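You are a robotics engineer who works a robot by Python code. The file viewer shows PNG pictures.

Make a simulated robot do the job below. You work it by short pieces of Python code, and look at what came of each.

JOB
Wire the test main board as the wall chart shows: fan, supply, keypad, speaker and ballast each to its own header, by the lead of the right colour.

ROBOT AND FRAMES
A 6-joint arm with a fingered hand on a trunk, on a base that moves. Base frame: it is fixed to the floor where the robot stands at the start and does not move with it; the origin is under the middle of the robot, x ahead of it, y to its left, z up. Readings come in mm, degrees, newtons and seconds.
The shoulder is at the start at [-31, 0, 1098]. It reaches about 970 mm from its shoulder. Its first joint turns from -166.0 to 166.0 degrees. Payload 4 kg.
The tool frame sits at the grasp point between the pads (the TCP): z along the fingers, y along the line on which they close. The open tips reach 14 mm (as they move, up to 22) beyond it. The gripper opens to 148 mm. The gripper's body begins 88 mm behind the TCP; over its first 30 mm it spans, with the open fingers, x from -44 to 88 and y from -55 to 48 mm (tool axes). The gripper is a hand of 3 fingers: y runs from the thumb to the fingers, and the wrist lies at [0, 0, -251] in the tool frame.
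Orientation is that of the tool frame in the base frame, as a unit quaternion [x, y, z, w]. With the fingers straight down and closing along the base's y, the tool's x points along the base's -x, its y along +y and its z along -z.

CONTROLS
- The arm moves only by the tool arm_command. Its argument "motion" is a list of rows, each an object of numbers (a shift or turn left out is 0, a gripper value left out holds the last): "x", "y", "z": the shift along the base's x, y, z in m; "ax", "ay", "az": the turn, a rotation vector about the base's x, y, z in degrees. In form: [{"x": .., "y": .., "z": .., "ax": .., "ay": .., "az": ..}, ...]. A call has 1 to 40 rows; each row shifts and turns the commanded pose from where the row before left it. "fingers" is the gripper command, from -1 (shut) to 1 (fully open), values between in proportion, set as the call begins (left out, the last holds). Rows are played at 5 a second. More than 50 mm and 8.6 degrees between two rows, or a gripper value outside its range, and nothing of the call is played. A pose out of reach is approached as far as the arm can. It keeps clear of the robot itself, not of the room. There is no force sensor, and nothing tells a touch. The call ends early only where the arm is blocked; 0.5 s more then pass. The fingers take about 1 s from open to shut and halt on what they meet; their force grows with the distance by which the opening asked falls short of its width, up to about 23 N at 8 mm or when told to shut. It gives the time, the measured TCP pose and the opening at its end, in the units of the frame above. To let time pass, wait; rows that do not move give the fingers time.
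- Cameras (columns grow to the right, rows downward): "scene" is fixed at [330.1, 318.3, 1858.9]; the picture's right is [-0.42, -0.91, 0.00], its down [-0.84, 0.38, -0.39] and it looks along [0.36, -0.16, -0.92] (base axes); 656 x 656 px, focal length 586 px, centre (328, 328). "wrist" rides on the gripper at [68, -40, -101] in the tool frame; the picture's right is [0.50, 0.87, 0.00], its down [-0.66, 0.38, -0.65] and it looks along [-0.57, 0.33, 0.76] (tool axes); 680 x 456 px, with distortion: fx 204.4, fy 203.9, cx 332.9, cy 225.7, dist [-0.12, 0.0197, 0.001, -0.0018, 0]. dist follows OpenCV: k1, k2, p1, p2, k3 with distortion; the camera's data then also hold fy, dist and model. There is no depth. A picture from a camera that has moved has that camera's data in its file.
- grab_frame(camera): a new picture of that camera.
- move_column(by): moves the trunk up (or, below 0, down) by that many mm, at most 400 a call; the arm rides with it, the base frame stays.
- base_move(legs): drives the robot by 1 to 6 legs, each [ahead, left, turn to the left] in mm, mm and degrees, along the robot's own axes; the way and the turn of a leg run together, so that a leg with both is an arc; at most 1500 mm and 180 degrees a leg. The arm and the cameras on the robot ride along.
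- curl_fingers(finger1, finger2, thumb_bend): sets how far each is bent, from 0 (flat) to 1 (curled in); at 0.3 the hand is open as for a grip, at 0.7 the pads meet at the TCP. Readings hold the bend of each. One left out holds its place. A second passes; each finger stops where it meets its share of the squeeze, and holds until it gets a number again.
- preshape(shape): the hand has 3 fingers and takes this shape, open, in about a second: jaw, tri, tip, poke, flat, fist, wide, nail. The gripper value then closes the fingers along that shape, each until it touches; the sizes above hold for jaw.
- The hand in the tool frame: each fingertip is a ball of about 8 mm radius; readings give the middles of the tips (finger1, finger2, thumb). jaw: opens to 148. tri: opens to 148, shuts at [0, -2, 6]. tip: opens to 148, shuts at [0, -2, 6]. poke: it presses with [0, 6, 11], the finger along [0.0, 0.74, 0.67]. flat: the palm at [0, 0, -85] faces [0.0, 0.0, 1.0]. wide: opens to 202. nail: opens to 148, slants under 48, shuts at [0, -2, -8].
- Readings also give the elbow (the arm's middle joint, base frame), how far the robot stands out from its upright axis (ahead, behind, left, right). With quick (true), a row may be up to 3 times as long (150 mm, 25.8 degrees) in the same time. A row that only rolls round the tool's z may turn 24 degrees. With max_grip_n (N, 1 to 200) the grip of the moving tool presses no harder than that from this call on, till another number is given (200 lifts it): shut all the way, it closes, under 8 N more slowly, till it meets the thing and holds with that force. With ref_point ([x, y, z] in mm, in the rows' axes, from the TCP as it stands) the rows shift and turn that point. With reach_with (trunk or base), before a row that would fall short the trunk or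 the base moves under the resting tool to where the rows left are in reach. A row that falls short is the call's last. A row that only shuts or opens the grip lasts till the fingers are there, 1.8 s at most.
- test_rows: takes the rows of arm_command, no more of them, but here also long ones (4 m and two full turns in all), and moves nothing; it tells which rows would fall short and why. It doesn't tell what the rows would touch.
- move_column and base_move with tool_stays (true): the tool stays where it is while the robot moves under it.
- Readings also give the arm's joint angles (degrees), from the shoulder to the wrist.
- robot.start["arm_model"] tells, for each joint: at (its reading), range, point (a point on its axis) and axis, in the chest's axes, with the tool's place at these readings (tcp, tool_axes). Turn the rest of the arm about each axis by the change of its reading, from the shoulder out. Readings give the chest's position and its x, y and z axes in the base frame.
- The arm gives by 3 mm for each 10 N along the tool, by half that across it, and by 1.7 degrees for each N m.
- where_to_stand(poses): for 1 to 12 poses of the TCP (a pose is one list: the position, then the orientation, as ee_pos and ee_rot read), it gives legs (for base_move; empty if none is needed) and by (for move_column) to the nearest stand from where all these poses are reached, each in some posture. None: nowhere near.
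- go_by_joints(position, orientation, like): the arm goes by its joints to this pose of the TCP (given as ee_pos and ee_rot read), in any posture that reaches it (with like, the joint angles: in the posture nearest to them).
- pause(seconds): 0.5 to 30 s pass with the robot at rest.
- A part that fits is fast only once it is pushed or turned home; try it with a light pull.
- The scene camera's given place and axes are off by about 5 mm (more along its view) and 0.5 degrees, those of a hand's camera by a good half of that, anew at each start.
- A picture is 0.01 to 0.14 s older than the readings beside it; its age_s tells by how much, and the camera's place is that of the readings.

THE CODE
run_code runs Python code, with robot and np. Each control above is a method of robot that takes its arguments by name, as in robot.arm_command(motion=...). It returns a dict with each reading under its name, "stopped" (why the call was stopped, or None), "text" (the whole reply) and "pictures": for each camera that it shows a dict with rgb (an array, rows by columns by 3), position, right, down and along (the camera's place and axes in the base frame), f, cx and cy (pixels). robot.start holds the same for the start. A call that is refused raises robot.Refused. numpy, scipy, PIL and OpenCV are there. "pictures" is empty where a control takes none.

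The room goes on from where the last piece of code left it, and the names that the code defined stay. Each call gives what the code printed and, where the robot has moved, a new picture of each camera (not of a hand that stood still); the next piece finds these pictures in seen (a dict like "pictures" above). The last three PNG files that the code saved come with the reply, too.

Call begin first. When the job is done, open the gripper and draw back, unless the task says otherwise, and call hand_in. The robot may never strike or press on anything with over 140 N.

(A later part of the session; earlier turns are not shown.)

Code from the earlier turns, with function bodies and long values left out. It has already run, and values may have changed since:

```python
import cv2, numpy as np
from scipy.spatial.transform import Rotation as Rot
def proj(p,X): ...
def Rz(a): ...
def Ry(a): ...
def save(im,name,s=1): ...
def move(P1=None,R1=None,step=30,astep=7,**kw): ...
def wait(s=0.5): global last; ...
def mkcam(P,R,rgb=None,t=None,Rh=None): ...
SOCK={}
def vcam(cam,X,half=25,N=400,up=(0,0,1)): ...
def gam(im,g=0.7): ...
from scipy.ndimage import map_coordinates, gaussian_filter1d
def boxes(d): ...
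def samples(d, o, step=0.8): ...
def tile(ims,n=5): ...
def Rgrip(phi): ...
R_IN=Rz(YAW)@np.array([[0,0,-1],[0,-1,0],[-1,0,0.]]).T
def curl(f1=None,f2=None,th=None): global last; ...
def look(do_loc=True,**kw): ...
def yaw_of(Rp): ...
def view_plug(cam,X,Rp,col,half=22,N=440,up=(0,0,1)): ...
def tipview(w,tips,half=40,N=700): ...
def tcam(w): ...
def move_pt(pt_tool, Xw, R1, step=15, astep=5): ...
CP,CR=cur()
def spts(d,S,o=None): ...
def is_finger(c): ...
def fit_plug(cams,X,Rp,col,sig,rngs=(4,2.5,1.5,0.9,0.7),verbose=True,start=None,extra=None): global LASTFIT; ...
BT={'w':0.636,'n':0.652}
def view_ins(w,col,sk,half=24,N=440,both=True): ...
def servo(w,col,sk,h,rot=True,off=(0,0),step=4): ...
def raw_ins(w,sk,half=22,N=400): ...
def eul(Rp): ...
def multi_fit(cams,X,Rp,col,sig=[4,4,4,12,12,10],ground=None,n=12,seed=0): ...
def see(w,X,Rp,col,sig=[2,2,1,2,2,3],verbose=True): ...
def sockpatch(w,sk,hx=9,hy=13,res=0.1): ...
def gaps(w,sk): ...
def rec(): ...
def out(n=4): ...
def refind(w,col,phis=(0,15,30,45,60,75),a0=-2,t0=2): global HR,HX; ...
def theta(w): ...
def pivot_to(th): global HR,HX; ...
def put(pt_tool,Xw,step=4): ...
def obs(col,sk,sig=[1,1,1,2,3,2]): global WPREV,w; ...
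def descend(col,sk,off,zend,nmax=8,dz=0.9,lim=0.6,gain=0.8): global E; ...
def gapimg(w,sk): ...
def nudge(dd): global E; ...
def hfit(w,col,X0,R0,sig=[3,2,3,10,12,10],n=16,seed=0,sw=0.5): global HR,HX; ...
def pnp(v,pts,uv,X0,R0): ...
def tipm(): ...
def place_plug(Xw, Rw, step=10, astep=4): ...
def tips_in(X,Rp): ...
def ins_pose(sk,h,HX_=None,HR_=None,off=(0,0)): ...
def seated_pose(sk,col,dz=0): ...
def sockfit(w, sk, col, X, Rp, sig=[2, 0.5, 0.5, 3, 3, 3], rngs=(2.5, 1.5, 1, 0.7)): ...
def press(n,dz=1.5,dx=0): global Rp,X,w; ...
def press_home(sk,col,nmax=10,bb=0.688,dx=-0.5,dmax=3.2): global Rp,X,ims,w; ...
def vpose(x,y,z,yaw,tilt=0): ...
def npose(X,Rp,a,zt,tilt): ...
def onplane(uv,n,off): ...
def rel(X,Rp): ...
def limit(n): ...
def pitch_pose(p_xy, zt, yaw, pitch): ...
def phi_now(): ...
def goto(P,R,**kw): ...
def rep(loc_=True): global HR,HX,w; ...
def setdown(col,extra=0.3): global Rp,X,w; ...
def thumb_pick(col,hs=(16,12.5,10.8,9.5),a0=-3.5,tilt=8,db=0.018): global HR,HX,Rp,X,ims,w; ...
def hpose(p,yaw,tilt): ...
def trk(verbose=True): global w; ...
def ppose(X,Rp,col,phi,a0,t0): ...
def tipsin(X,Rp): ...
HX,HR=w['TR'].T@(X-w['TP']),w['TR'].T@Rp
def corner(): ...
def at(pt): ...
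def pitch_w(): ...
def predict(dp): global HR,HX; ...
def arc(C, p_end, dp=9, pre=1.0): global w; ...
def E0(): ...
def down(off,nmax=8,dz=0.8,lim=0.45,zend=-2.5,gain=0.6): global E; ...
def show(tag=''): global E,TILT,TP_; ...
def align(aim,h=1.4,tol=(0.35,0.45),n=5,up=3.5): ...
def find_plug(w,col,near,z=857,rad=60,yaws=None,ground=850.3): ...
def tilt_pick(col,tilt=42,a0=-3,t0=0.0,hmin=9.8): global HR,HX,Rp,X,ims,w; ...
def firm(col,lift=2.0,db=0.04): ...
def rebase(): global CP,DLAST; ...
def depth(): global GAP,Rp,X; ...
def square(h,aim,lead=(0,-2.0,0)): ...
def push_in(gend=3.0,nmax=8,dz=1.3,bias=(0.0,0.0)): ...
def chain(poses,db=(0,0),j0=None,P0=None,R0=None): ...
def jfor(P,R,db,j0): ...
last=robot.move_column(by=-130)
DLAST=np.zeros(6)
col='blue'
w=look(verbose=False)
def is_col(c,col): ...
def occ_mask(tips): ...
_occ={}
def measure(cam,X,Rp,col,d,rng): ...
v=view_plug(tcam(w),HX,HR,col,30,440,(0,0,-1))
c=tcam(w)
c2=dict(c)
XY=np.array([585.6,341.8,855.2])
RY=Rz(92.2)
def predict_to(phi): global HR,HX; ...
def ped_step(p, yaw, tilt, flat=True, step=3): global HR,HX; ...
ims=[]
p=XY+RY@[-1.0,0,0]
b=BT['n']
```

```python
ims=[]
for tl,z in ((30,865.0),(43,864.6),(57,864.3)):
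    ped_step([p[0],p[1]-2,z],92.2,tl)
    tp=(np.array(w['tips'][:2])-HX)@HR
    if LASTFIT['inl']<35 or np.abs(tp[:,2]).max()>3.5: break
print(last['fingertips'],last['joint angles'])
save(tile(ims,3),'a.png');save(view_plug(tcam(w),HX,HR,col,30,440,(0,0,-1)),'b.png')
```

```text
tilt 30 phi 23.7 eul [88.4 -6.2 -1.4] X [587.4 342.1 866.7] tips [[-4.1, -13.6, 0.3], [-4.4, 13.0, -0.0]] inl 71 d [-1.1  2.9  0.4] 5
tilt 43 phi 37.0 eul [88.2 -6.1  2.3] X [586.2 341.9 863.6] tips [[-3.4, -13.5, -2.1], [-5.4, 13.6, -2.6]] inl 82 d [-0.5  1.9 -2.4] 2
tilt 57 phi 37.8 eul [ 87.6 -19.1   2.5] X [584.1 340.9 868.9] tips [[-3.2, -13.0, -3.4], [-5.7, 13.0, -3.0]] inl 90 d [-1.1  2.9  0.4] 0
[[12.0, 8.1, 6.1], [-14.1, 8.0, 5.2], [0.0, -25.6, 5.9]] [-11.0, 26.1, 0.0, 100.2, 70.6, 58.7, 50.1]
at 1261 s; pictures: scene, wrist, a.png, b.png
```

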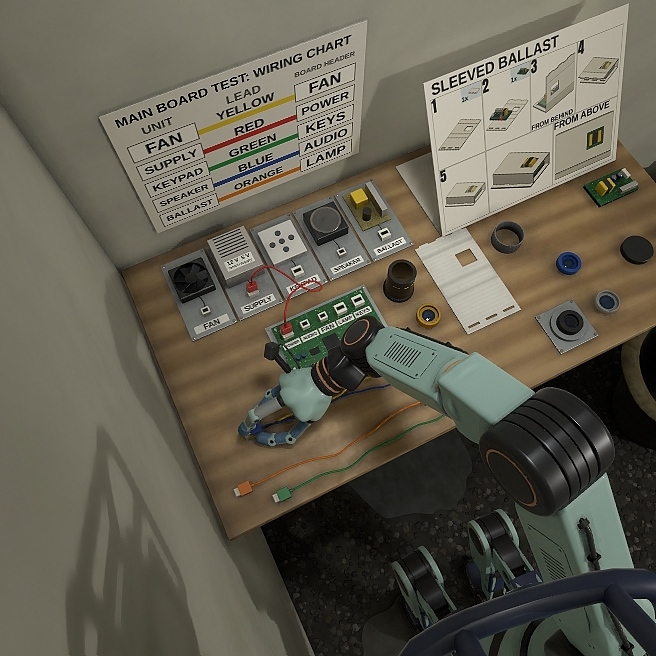

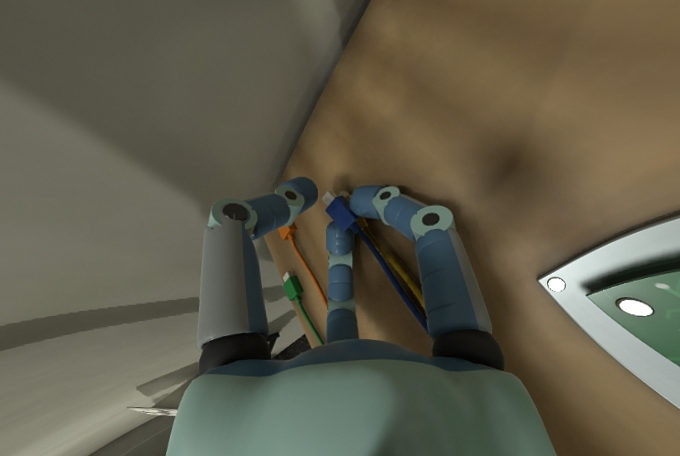

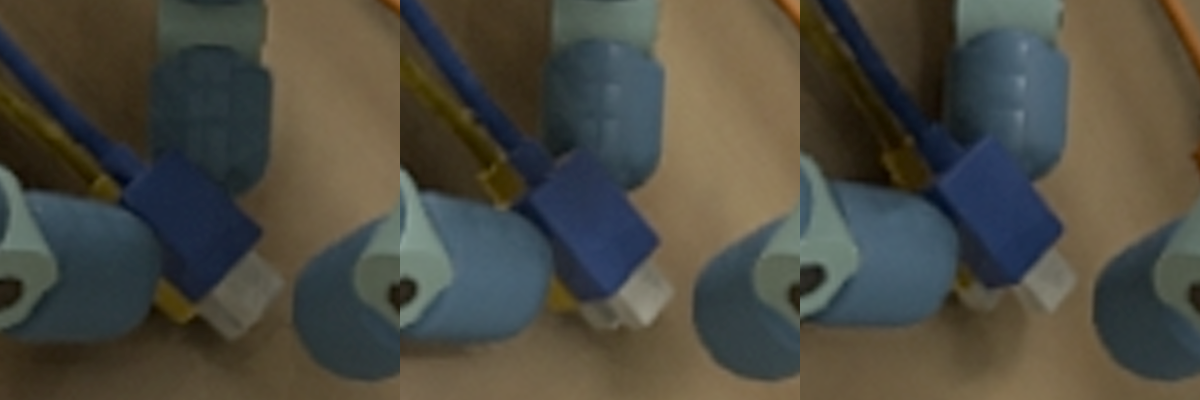

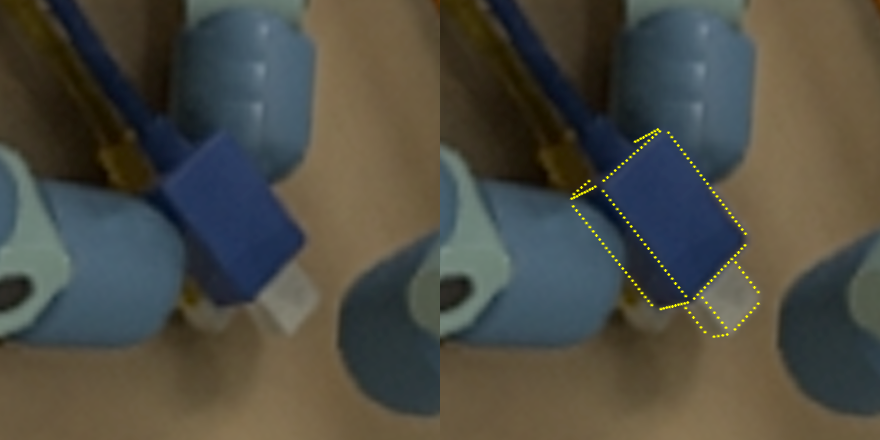

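```python
ims=[]
curl(0.650,0.650,0.6); wait(); print(last['fingertips'])
w=look(verbose=False); X,Rp=multi_fit(w['cam'],np.r_[at(HX)[:2],865],Rz(88)@Ry(-3),col,sig=[3,3,2,5,10,6],n=10); print(tipsin(X,Rp),w['d'].round(1),w['nf'])
save(np.hstack([tipview(w,[],30,440),view_plug(w['cam'],X,Rp,col,30,440)]),'a.png')
```

```text
[[14.0, 9.9, 6.0], [-15.4, 8.1, 6.0], [0.0, -25.6, 5.9]]
multi [584.6 342.5 865.7] [88.3 -5.6 -0.9] (90, 100) lowest 859.8
[[-4.7, -14.4, -2.8], [-5.6, 14.9, -0.8]] [-1.1  2.9  0.4 -0.   0.  -0. ] 0
at 1263 s; pictures: scene, wrist, a.png
```

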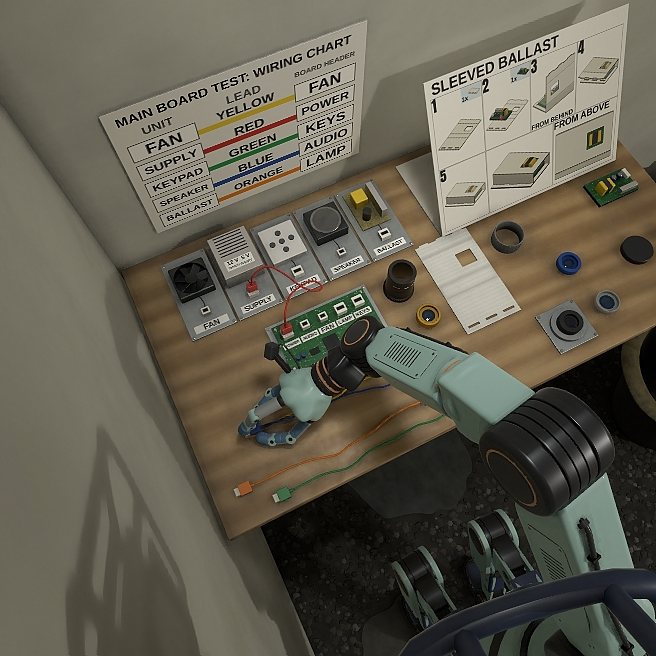

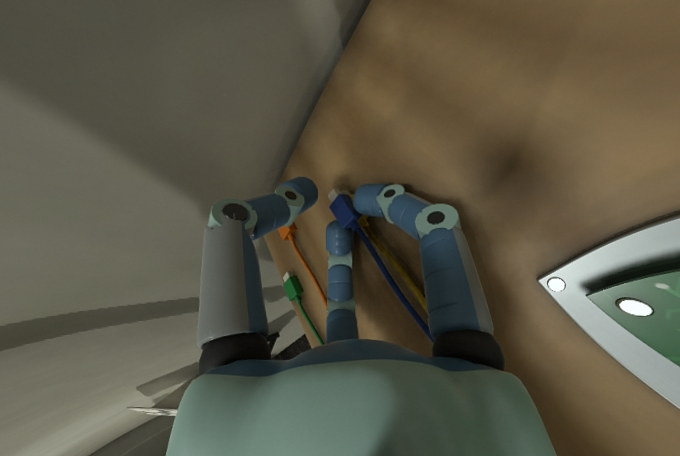

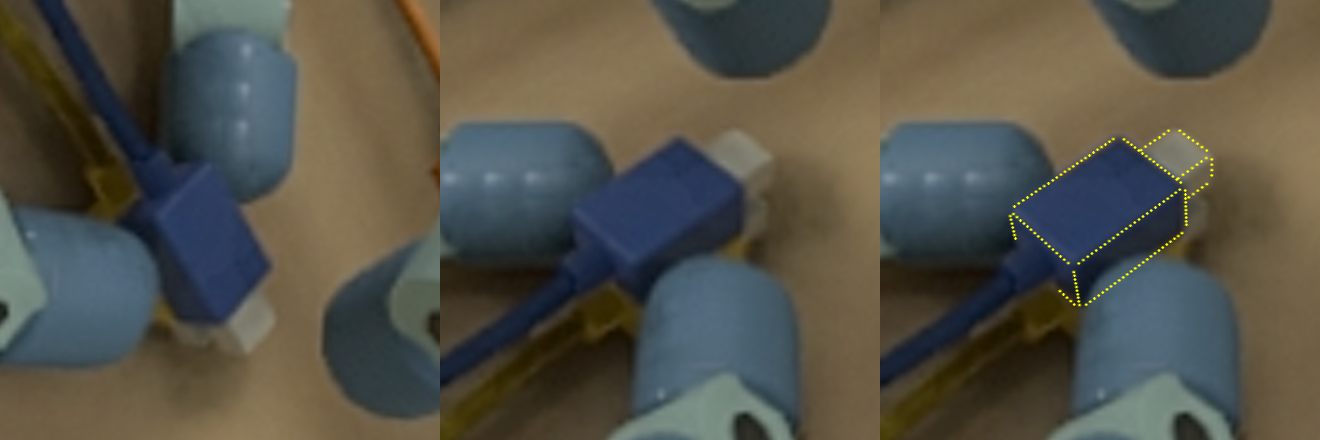

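```python
ims=[]
pt=tipm(); move_pt(pt,CP+CR@pt+[0,0.3,1.8],Rz(90)@Rgrip(62).T,step=2,astep=3); wait()
w=look(verbose=False); X,Rp=see(w,X,Rp,col,sig=[2,2,2,3,5,3]); print(tipsin(X,Rp))
HX,HR=w['TR'].T@(X-w['TP']),w['TR'].T@Rp
if LASTFIT['inl']>55 and abs(np.mean(tipsin(X,Rp),0)[2])<2:
    firm(col); move(CP+[0,0,12],step=4); wait(); trk()
save(np.hstack([tipview(w,[],30,440),view_plug(tcam(w),HX,HR,col,30,440,(0,0,-1))]),'a.png')
```

```text
see [584.6 342.8 867.5] [86.4 -8.7 -1.4] 94 108
[[-5.1, -14.8, -2.6], [-5.6, 14.8, -0.3]]
  X [-0.6  2.7  9.3] phi 53.7 w [-1.    0.06  0.06] inl 91 / 97 tips [[-5.2, -12.7, -3.2], [-5.1, 12.4, -0.5]]
  X [ 0.7  3.6 10.2] phi 54.1 w [-1.   -0.02  0.04] inl 79 / 94 tips [[-5.1, -12.9, -2.1], [-5.2, 12.7, 0.0]]
[0.66, 0.67, 0.6] [[13.3, 8.6, 6.8], [-12.3, 6.3, 6.5]]
  X [ 0.7  3.5 10. ] phi 54.2 w [-1.   -0.04  0.03] inl 73 / 86 tips [[-5.0, -12.9, -2.1], [-5.0, 12.8, -0.4]]
at 1269 s; pictures: scene, wrist, a.png
```

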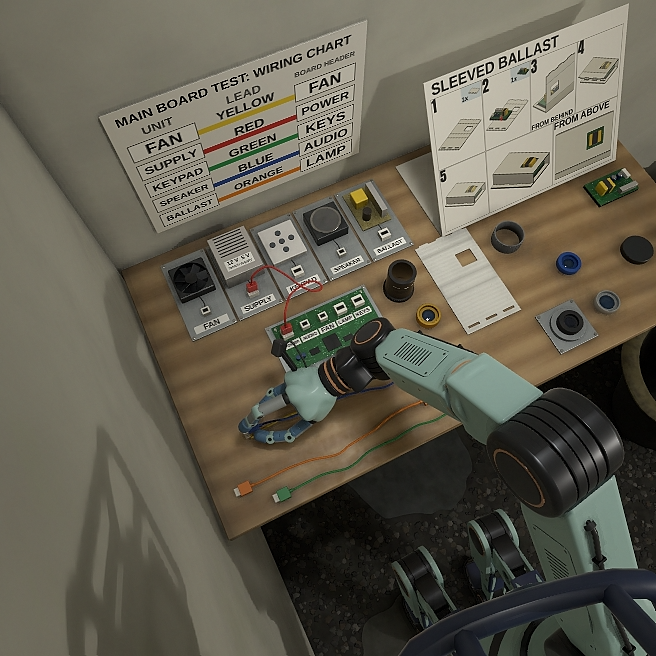

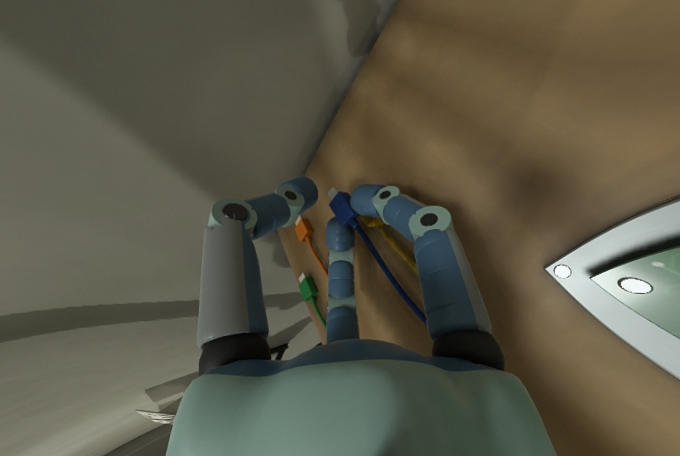

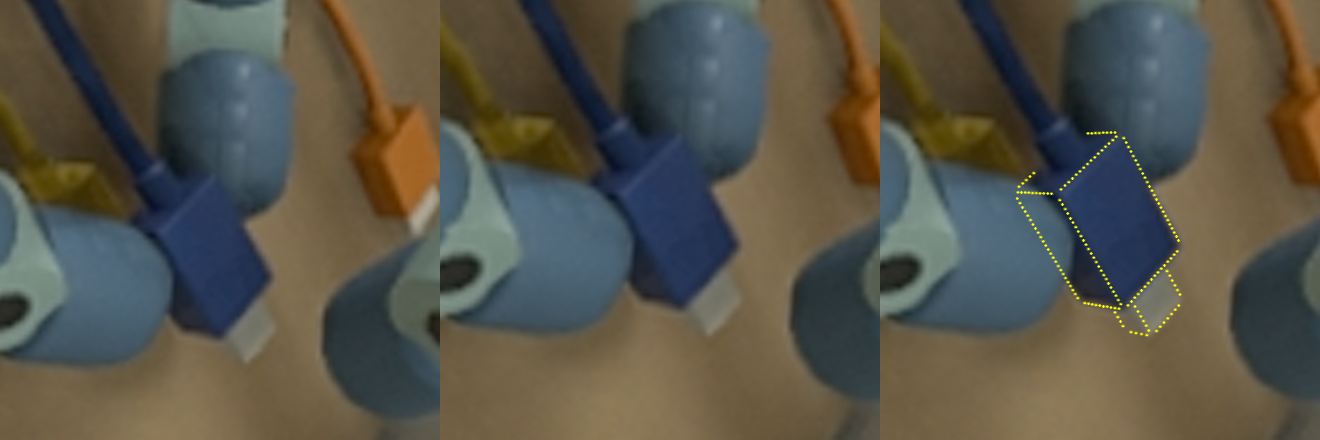

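```python
sk='AUDIO'; ims=[]; raws=[]; W=[]
def via(p,yaw,tilt,step=25,astep=8):
    pt=tipm(); move_pt(pt,np.array(p,float)-DLAST[:3],Rz(yaw)@Rgrip(tilt).T,step=step,astep=astep)
via([600,320,895],100,30); via([640,265,912],140,0); via([675,195,925],182,-22); wait(); trk(); W.append(w['rgb'])
goto(*ins_pose(sk,16,off=(-14,-3)),step=15); wait(); ims=[]; show(); W.append(w['rgb']); print(last['joint angles'],phi_now())
save(np.vstack(W),'b.png'); out()
```

```text
X [ 0.2  3.5 10.7] phi 52.3 w [-1.   -0.04  0.06] inl 72 / 88 tips [[-4.6, -11.8, -1.0], [-5.9, 12.1, 0.5]]
 E [-13.72  -1.88  15.01] tilt [0.7 0.6 0.4] tips [[-4.5, -11.9, -1.0], [-6.0, 12.1, 0.6]] d [-1.8  1.8 -1.8] t 1276.8
[-20.9, 14.5, 0.0, 101.2, -48.9, 24.9, 57.0] 51.58336312095859
at 1277 s; pictures: scene, wrist, b.png, a.png
```

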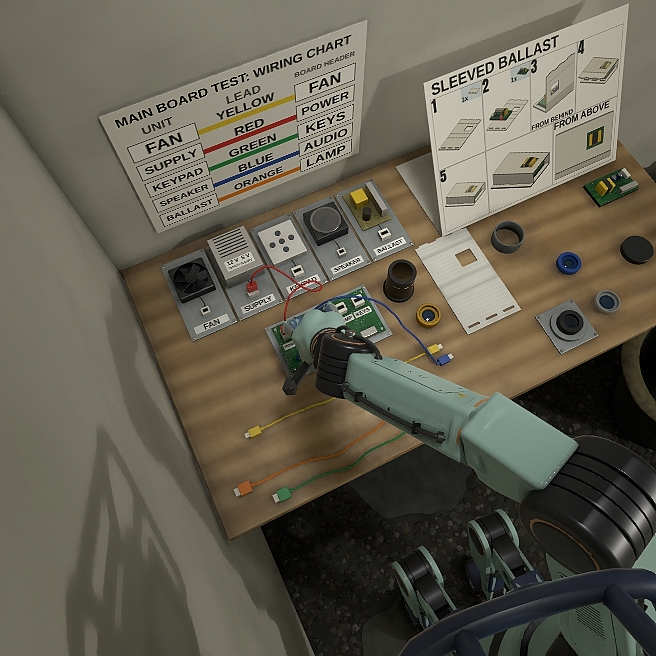

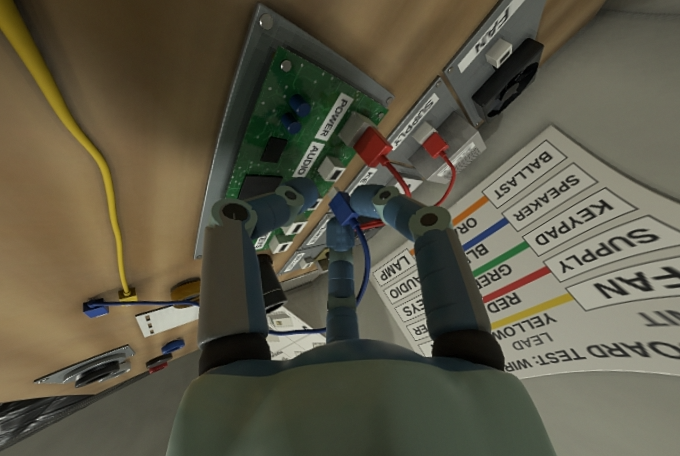

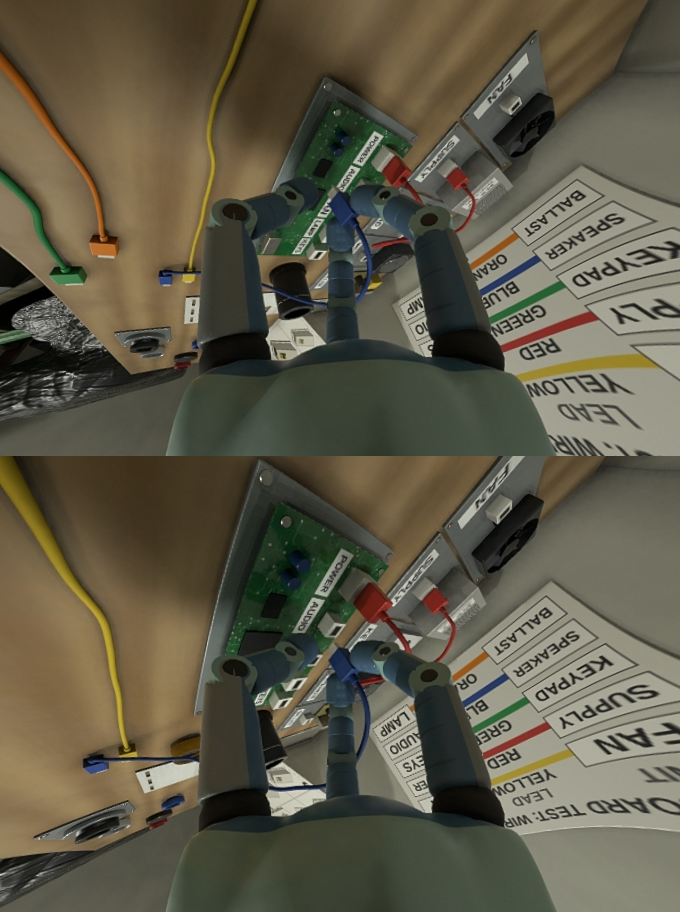

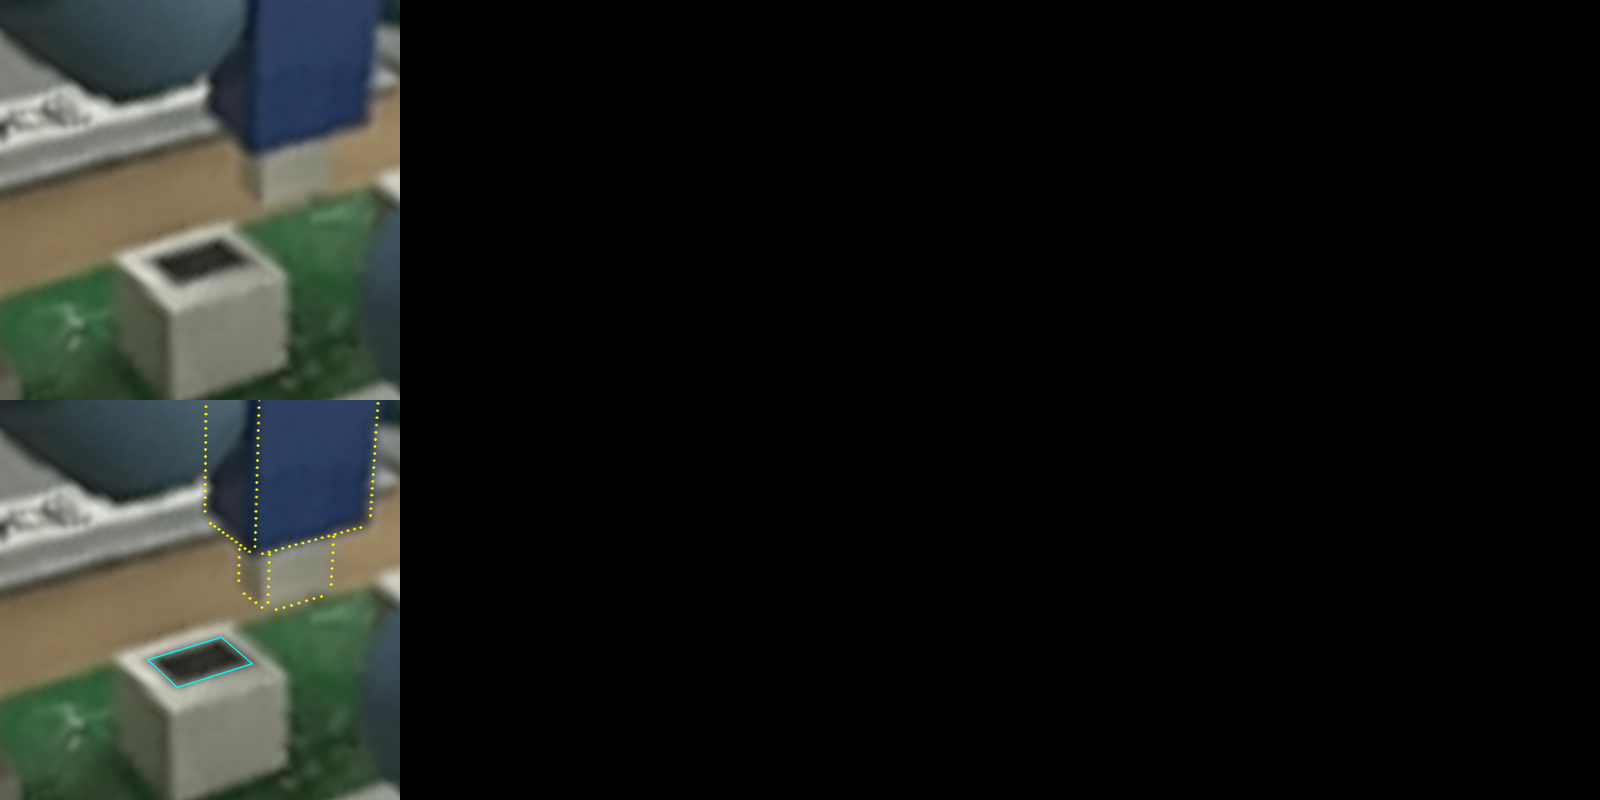

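```python
ims=[];raws=[]
b=BT['n']; curl(th=0.635)
servo(w,col,sk,7,off=(-0.3,0.3)); show()
square(5,(-0.3,0.3))
ok=align((-0.3,0.3),h=1.6,n=3); print(ok,phi_now(),last['bend'])
out()
```

```text
E [-3.22 -0.39  4.46] tilt [-3.3  2.9  2.8] tips [[-3.6, -12.1, -1.0], [-6.3, 11.0, -0.3]] d [-1.8  1.8 -2.8] t 1279.3
square E [ 2.95 -0.18  5.34] tilt [-3.  -4.6  1.6] tips [[-4.9, -11.8, -1.4], [-6.4, 11.4, -0.2]] d [ 0.5  2.3 -1.9] t 1281.1
align E [-1.32  0.51  2.44] tilt [-3.7 -5.4  1.9] tips [[-5.0, -11.7, -1.5], [-6.2, 11.5, -0.2]] d [-0.8  2.6 -1.1] t 1282.8
align E [0.   0.03 0.74] tilt [-3.7 -5.3  2.1] tips [[-5.0, -11.7, -1.5], [-6.2, 11.6, -0.2]] d [-0.3  2.3 -2.1] t 1284.8
True 52.43120272231718 [0.66, 0.67, 0.63]
at 1285 s; pictures: scene, wrist, a.png
```

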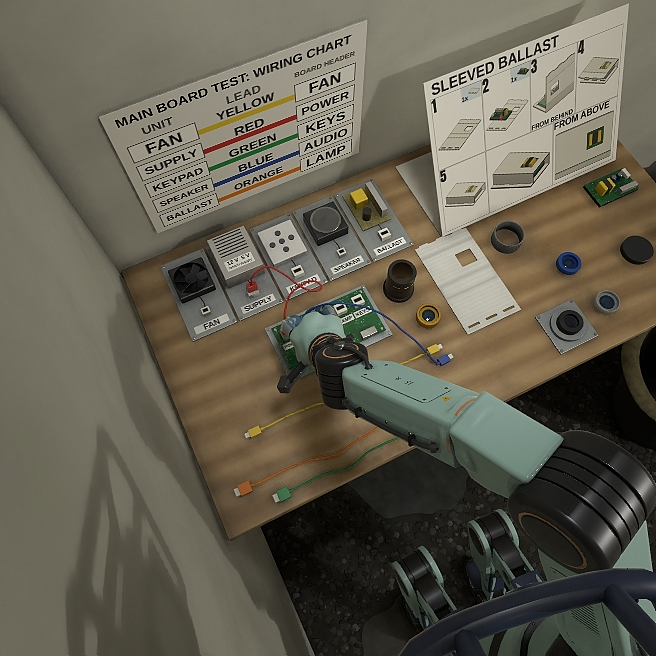

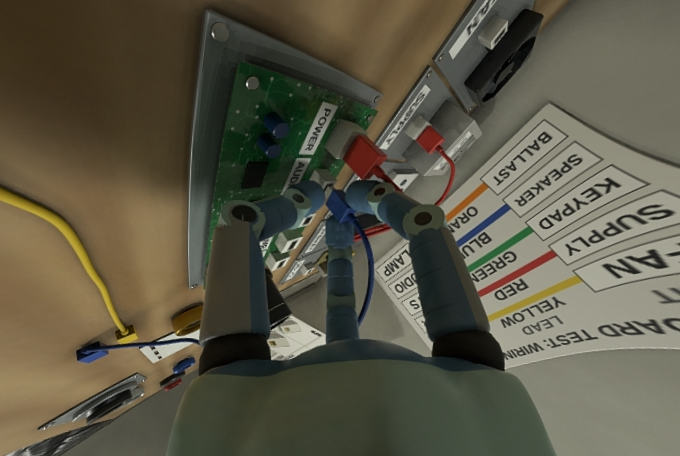

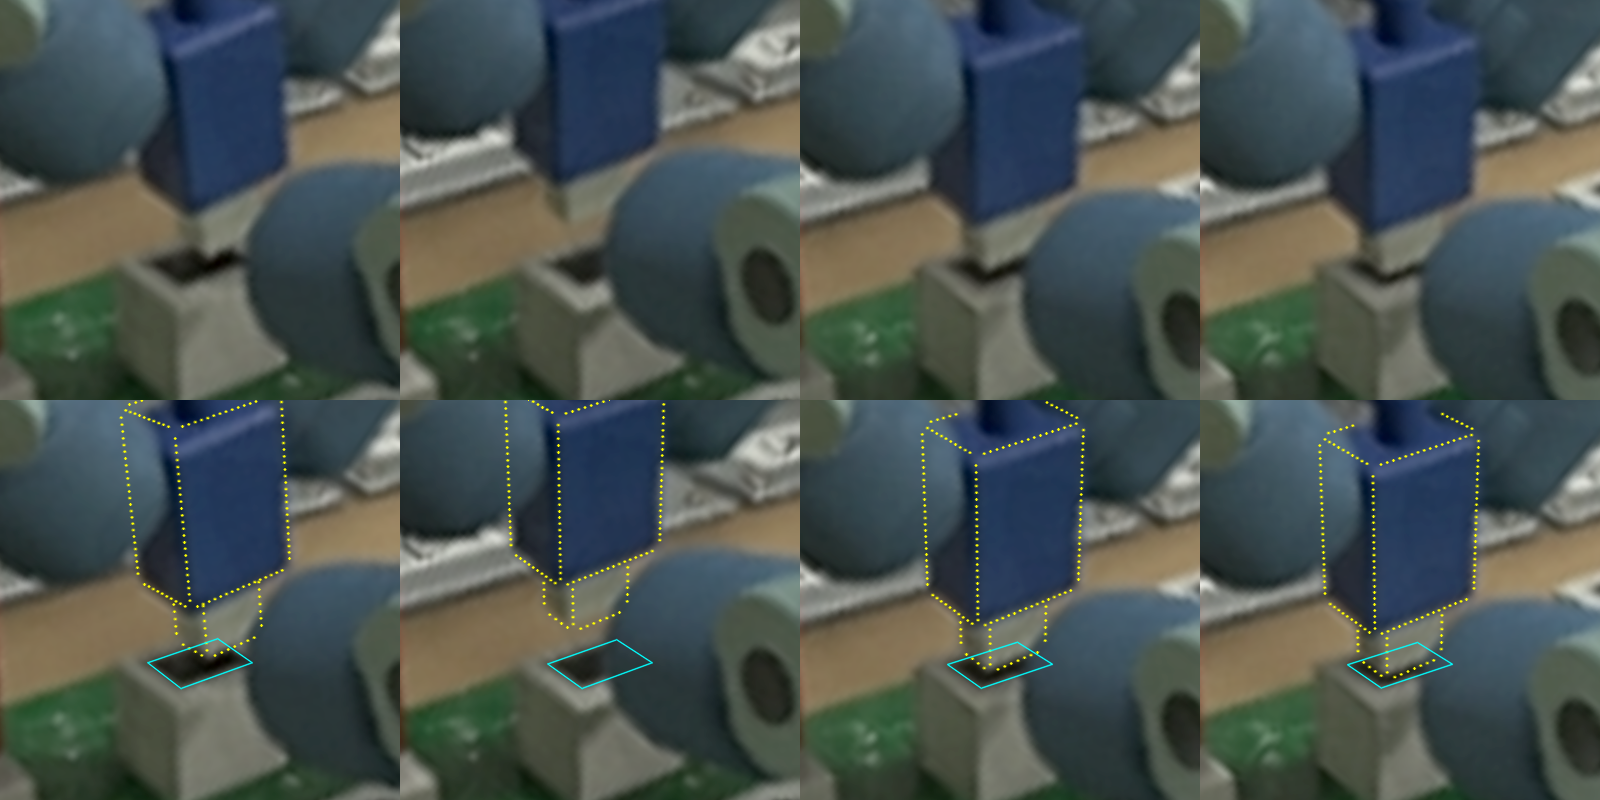

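```python
ims=[];raws=[]
curl(th=0.605); show(); show(); print(LASTFIT['inl'],LASTFIT['n'],phi_now(),w['nf'])
save(np.hstack([raw_ins(w,sk,16,600),view_ins(w,col,sk,16,600,False)]),'b.png')
```

```text
Traceback (most recent call last):
  File "code189", line 2, in <module>
    curl(th=0.605); show(); show(); print(LASTFIT['inl'],LASTFIT['n'],phi_now(),w['nf'])
                    ~~~~^^
  File "code150", line 3, in show
    E,TILT,TP_=obs(col,sk); rec(); print(tag,'E',E.round(2),'tilt',TILT.round(1),'tips',TP_.round(1).tolist(),'d',w['d'][:3].round(1),'t',last['t'])
               ~~~^^^^^^^^
  File "code79", line 6, in obs
    if LASTFIT['inl']<40: raise RuntimeError('plug lost by tracker %d'%LASTFIT['inl'])
                          ^^^^^^^^^^^^^^^^^^^^^^^^^^^^^^^^^^^^^^^^^^^^^^^^^^^^^^^^^^^^
RuntimeError: plug lost by tracker 22
at 1286 s; pictures: scene, wrist
```

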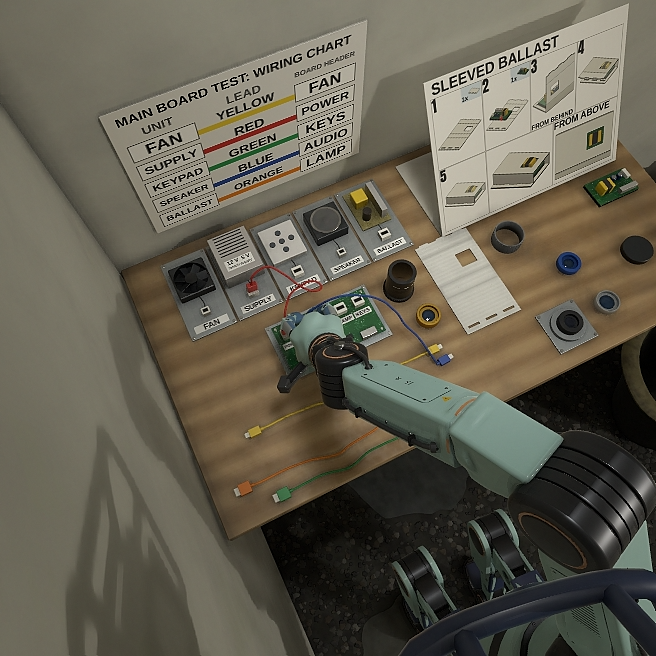

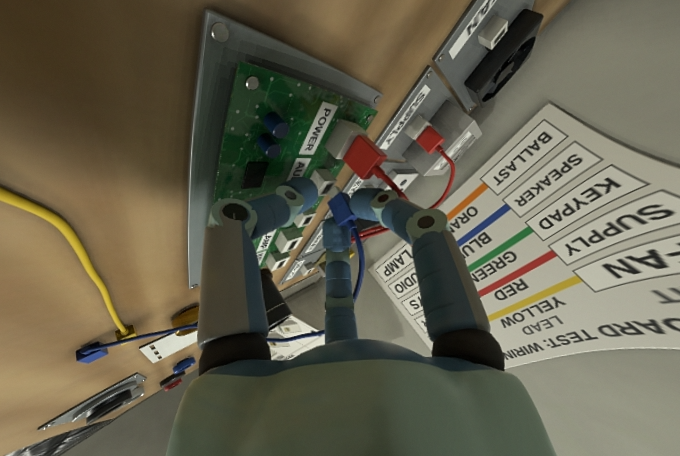

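```python
print(last['bend'],last['fingertips'])
w=look(verbose=False); refind(w,col,phis=(35,45,55,65),a0=-5,t0=-0.5)
show()
save(np.hstack([raw_ins(w,sk,26,500),view_ins(w,col,sk,26,500,False),tipview(w,[],30,500)]),'b.png')
```

```text
[0.67, 0.66, 0.6] [[9.4, 8.6, 6.8], [-14.1, 4.7, 6.8], [-0.5, -26.1, 5.8]]
  X [-1.6  3.3 12.2] phi 57.7 w [-0.98 -0.21  0.06] inl 75 / 86 tips [[-5.5, -12.2, 0.2], [-7.3, 11.6, -0.0]]
 E [4.04 1.11 2.34] tilt [  9.   -9.7 -11.1] tips [[-5.5, -12.2, 0.2], [-7.2, 11.6, -0.0]] d [-0.4  2.3 -1.9] t 1285.7
at 1286 s; pictures: b.png
```

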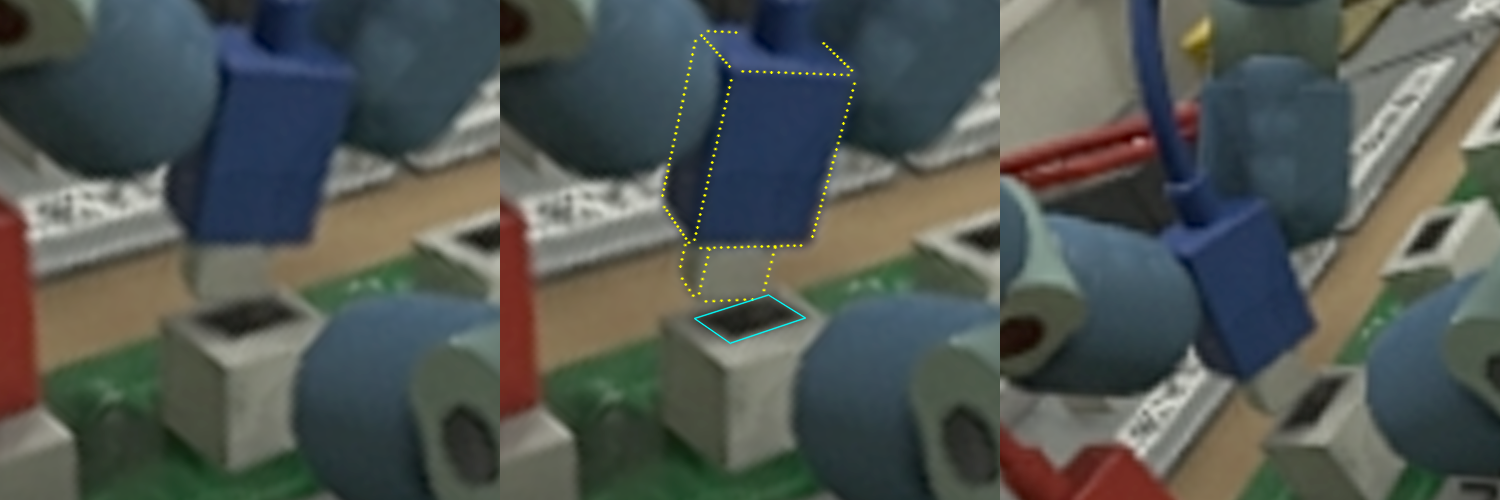

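```python
ims=[];raws=[]
move(CP+[-3,-2,7],step=4)
b=BT['n']; curl(b+0.02,b+0.02,0.6); wait(); print(last['bend'],last['fingertips']); w=look(verbose=False); refind(w,col,phis=(45,55,65),a0=-6,t0=0); show()
out()
```

```text
[0.68, 0.63, 0.6] [[7.5, 11.9, 4.7], [-17.2, 7.4, 8.2], [-0.5, -26.1, 5.8]]
  X [-4.3  3.8  9. ] phi 51.6 w [-0.99 -0.06  0.09] inl 18 / 20 tips [[-7.1, -12.6, -3.8], [-4.3, 12.5, -2.1]]
Traceback (most recent call last):
  File "code191", line 3, in <module>
    b=BT['n']; curl(b+0.02,b+0.02,0.6); wait(); print(last['bend'],last['fingertips']); w=look(verbose=False); refind(w,col,phis=(45,55,65),a0=-6,t0=0); show()
                                                                                                                                                         ~~~~^^
  File "code150", line 3, in show
    E,TILT,TP_=obs(col,sk); rec(); print(tag,'E',E.round(2),'tilt',TILT.round(1),'tips',TP_.round(1).tolist(),'d',w['d'][:3].round(1),'t',last['t'])
               ~~~^^^^^^^^
  File "code79", line 6, in obs
    if LASTFIT['inl']<40: raise RuntimeError('plug lost by tracker %d'%LASTFIT['inl'])
                          ^^^^^^^^^^^^^^^^^^^^^^^^^^^^^^^^^^^^^^^^^^^^^^^^^^^^^^^^^^^^
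RuntimeError: plug lost by tracker 11
at 1290 s; pictures: scene, wrist
```

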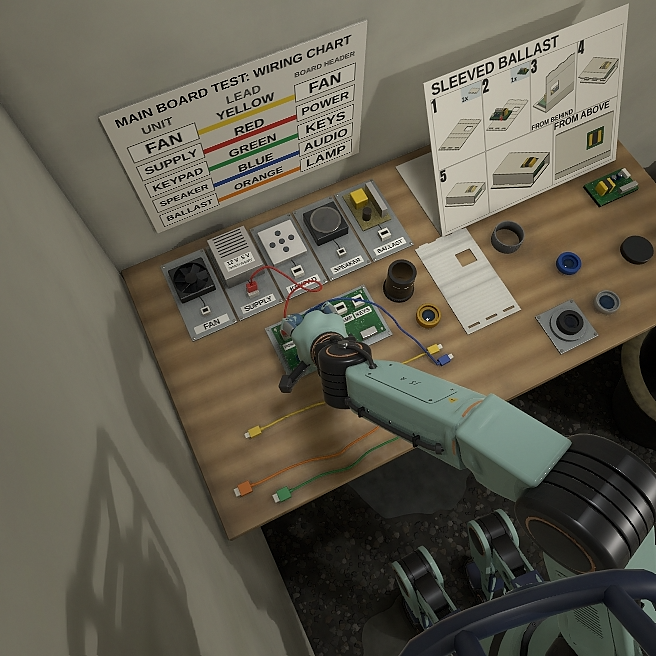

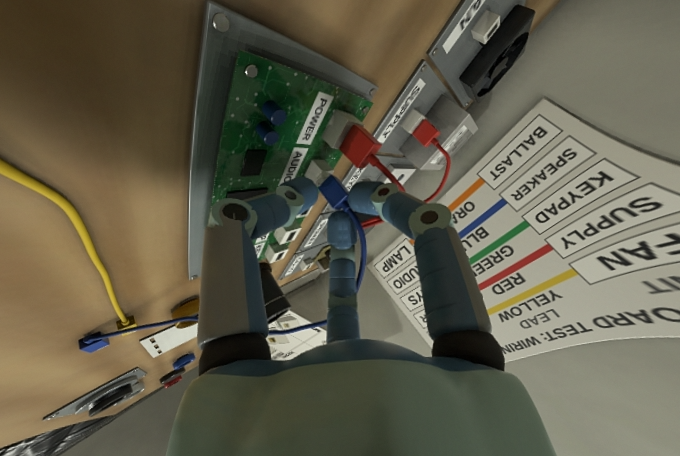

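```python
wait(); print(last['bend'],last['fingertips']); w=look(verbose=False)
save(np.hstack([raw_ins(w,sk,35,600),tipview(w,[],35,600)]),'b.png')
```

```text
[0.66, 0.72, 0.6] [[14.2, 6.2, 6.6], [-4.5, 4.7, 2.8], [-0.5, -26.1, 5.8]]
at 1290 s; pictures: scene, wrist, b.png
```

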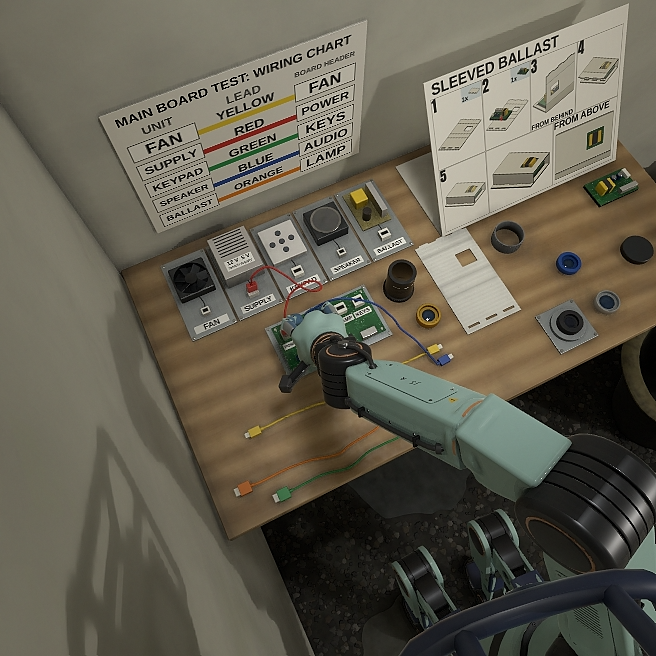

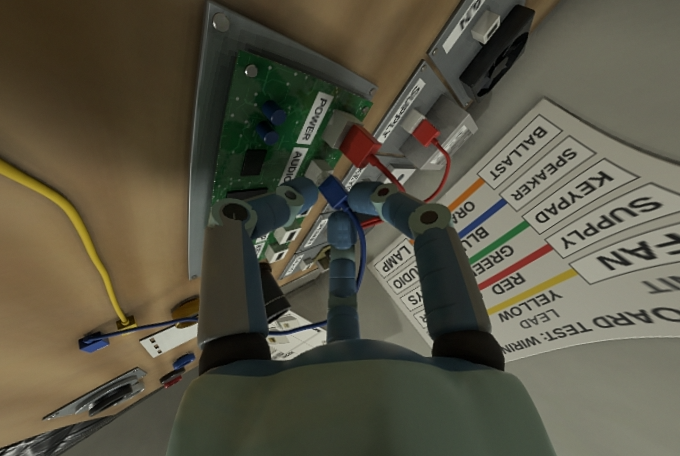

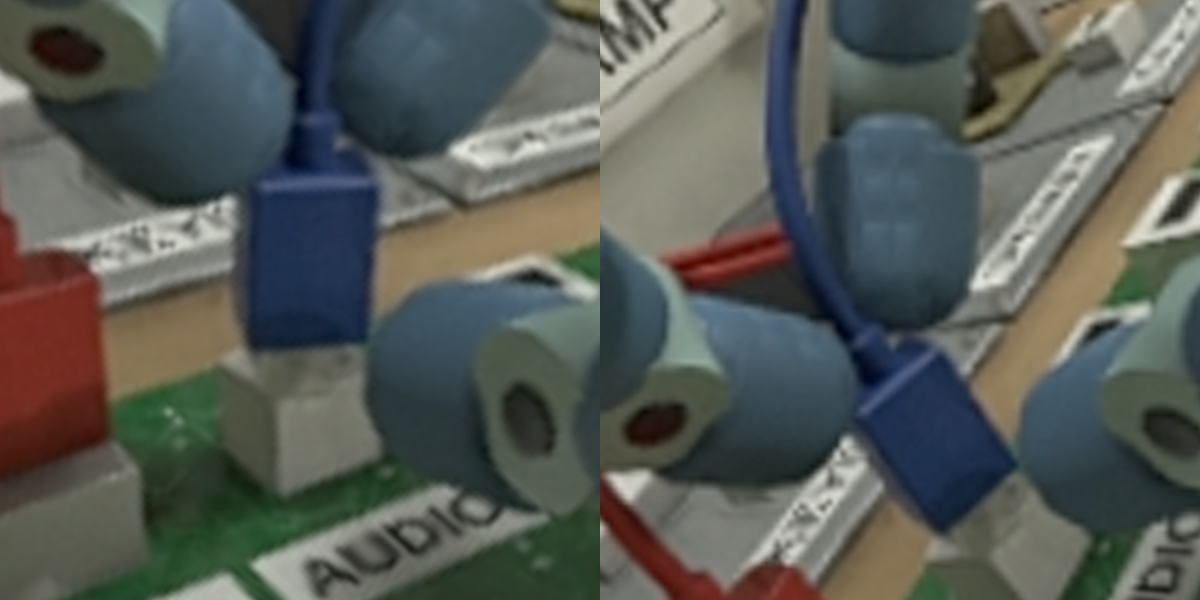

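```python
best=None
for yw in (-35,-20,-5):
  for dx in (-6,-2):
    X0=SOCK[sk]+[dx,2,17.7]; R0=Rz(yw)@R_IN
    X2,R2=fit_plug(w['cam'],X0,R0,col,[4,4,2,12,10,10],rngs=(4,2.5,1.5,0.9,0.7),verbose=False)
    if best is None or LASTFIT['inl']>best[0]: best=(LASTFIT['inl'],X2,R2)
X,Rp=best[1:]; print(best[0],X-SOCK[sk],Rot.from_matrix(Rp@R_IN.T).as_rotvec(degrees=True).round(1),'nose',(X+Rp[:,0]*17.7-SOCK[sk]).round(1),tipsin(X,Rp),w['nf'])
save(view_plug(w['cam'],X,Rp,col,26,600),'b.png')
```

```text
61 [-4.94  2.47 16.87] [  1.2  -3.8 -21.3] nose [-3.7  2.6 -0.8] [[-16.8, -10.7, 0.6], [-19.3, 8.2, -1.7]] 28
at 1290 s; pictures: b.png
```

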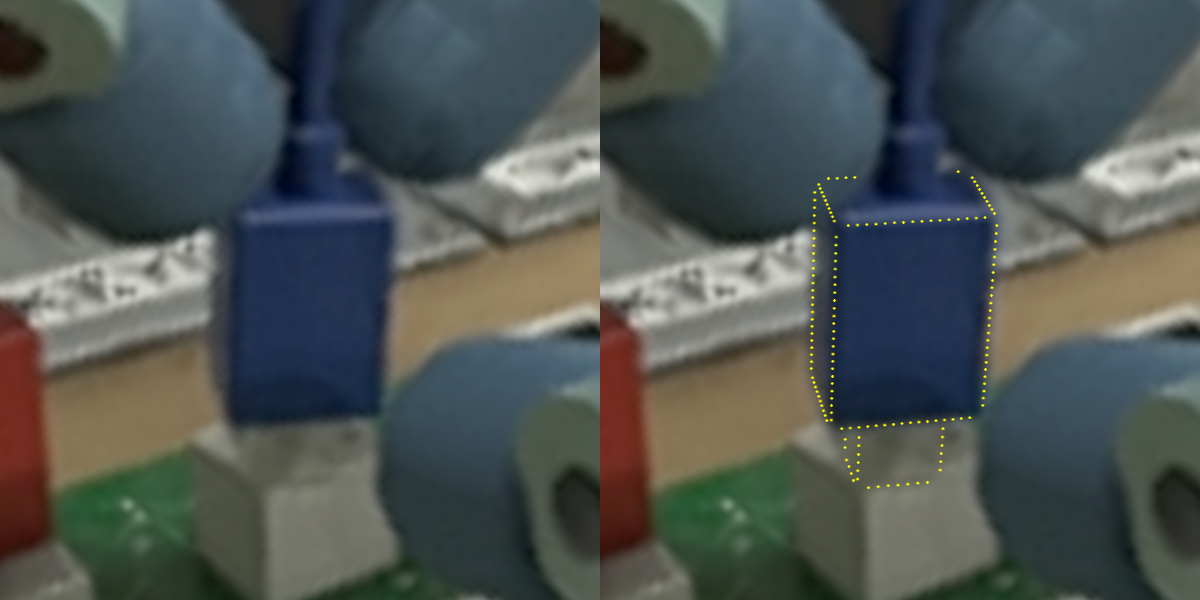

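```python
HX,HR=w['TR'].T@(X-w['TP']),w['TR'].T@Rp; ims=[];raws=[]
move(CP+[0,0,3],step=1.5); wait(); show(); print(LASTFIT['inl'],last['fingertips'])
save(np.hstack([raw_ins(w,sk,22,600),view_ins(w,col,sk,22,600,False)]),'b.png')
```

```text
Traceback (most recent call last):
  File "code194", line 2, in <module>
    move(CP+[0,0,3],step=1.5); wait(); show(); print(LASTFIT['inl'],last['fingertips'])
                                       ~~~~^^
  File "code150", line 3, in show
    E,TILT,TP_=obs(col,sk); rec(); print(tag,'E',E.round(2),'tilt',TILT.round(1),'tips',TP_.round(1).tolist(),'d',w['d'][:3].round(1),'t',last['t'])
               ~~~^^^^^^^^
  File "code79", line 6, in obs
    if LASTFIT['inl']<40: raise RuntimeError('plug lost by tracker %d'%LASTFIT['inl'])
                          ^^^^^^^^^^^^^^^^^^^^^^^^^^^^^^^^^^^^^^^^^^^^^^^^^^^^^^^^^^^^
RuntimeError: plug lost by tracker 12
at 1292 s; pictures: scene, wrist
```

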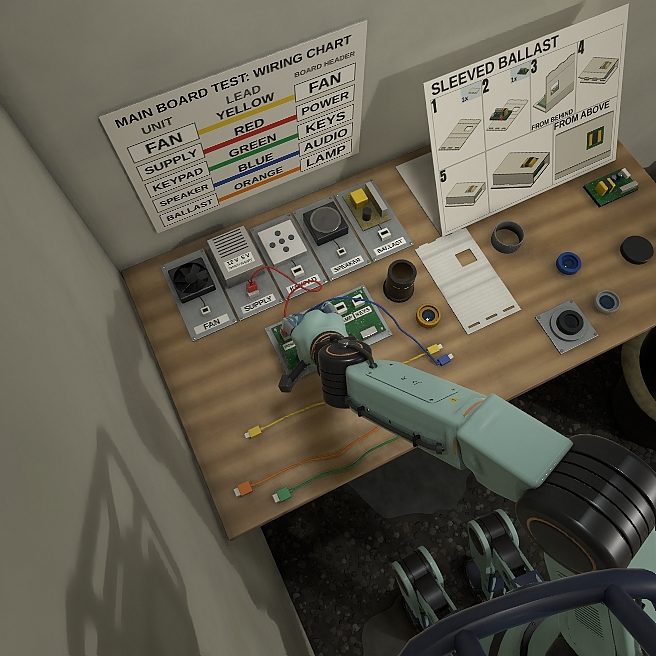

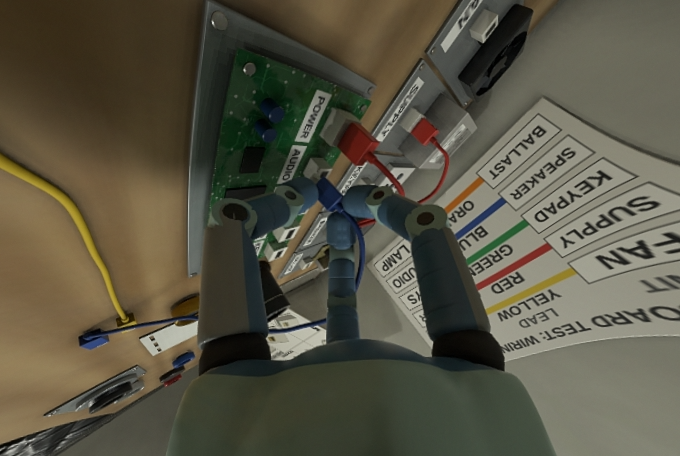

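```python
print(last['bend'],last['fingertips']); w=look(verbose=False)
def free_fit(w,X0,R0,col,n=24,ang=(25,25,25),pos=4,seed=0):
    rs=np.random.RandomState(seed); best=None
    for i in range(n):
        R1=R0@Rot.from_rotvec(rs.randn(3)*ang*(i>0),degrees=True).as_matrix(); X1=X0+rs.randn(3)*pos*0.5*(i>0)
        X2,R2=fit_plug(w['cam'],X1,R1,col,[4,4,4,14,14,14],rngs=(4,2.5,1.5,0.9,0.7),verbose=False)
        if best is None or LASTFIT['inl']>best[0]: best=(LASTFIT['inl'],X2,R2)
    return best
n_,X,Rp=free_fit(w,X+[-4,0,3],Rp,col)
print(n_,X-SOCK[sk],Rot.from_matrix(Rp@R_IN.T).as_rotvec(degrees=True).round(1),'nose',(X+Rp[:,0]*17.7-SOCK[sk]).round(1),tipsin(X,Rp),w['nf'])
save(view_plug(w['cam'],X,Rp,col,30,600),'b.png')
```

```text
[0.69, 0.72, 0.6] [[10.5, 4.1, 4.3], [-5.1, 2.8, 2.9], [-0.5, -26.1, 5.8]]
71 [-9.52 -0.29 18.04] [ -2.6   1.7 -29.7] nose [-10.2  -0.9   0.4] [[-18.9, -8.7, 2.0], [-18.7, 6.2, -3.2]] 31
at 1292 s; pictures: b.png
```

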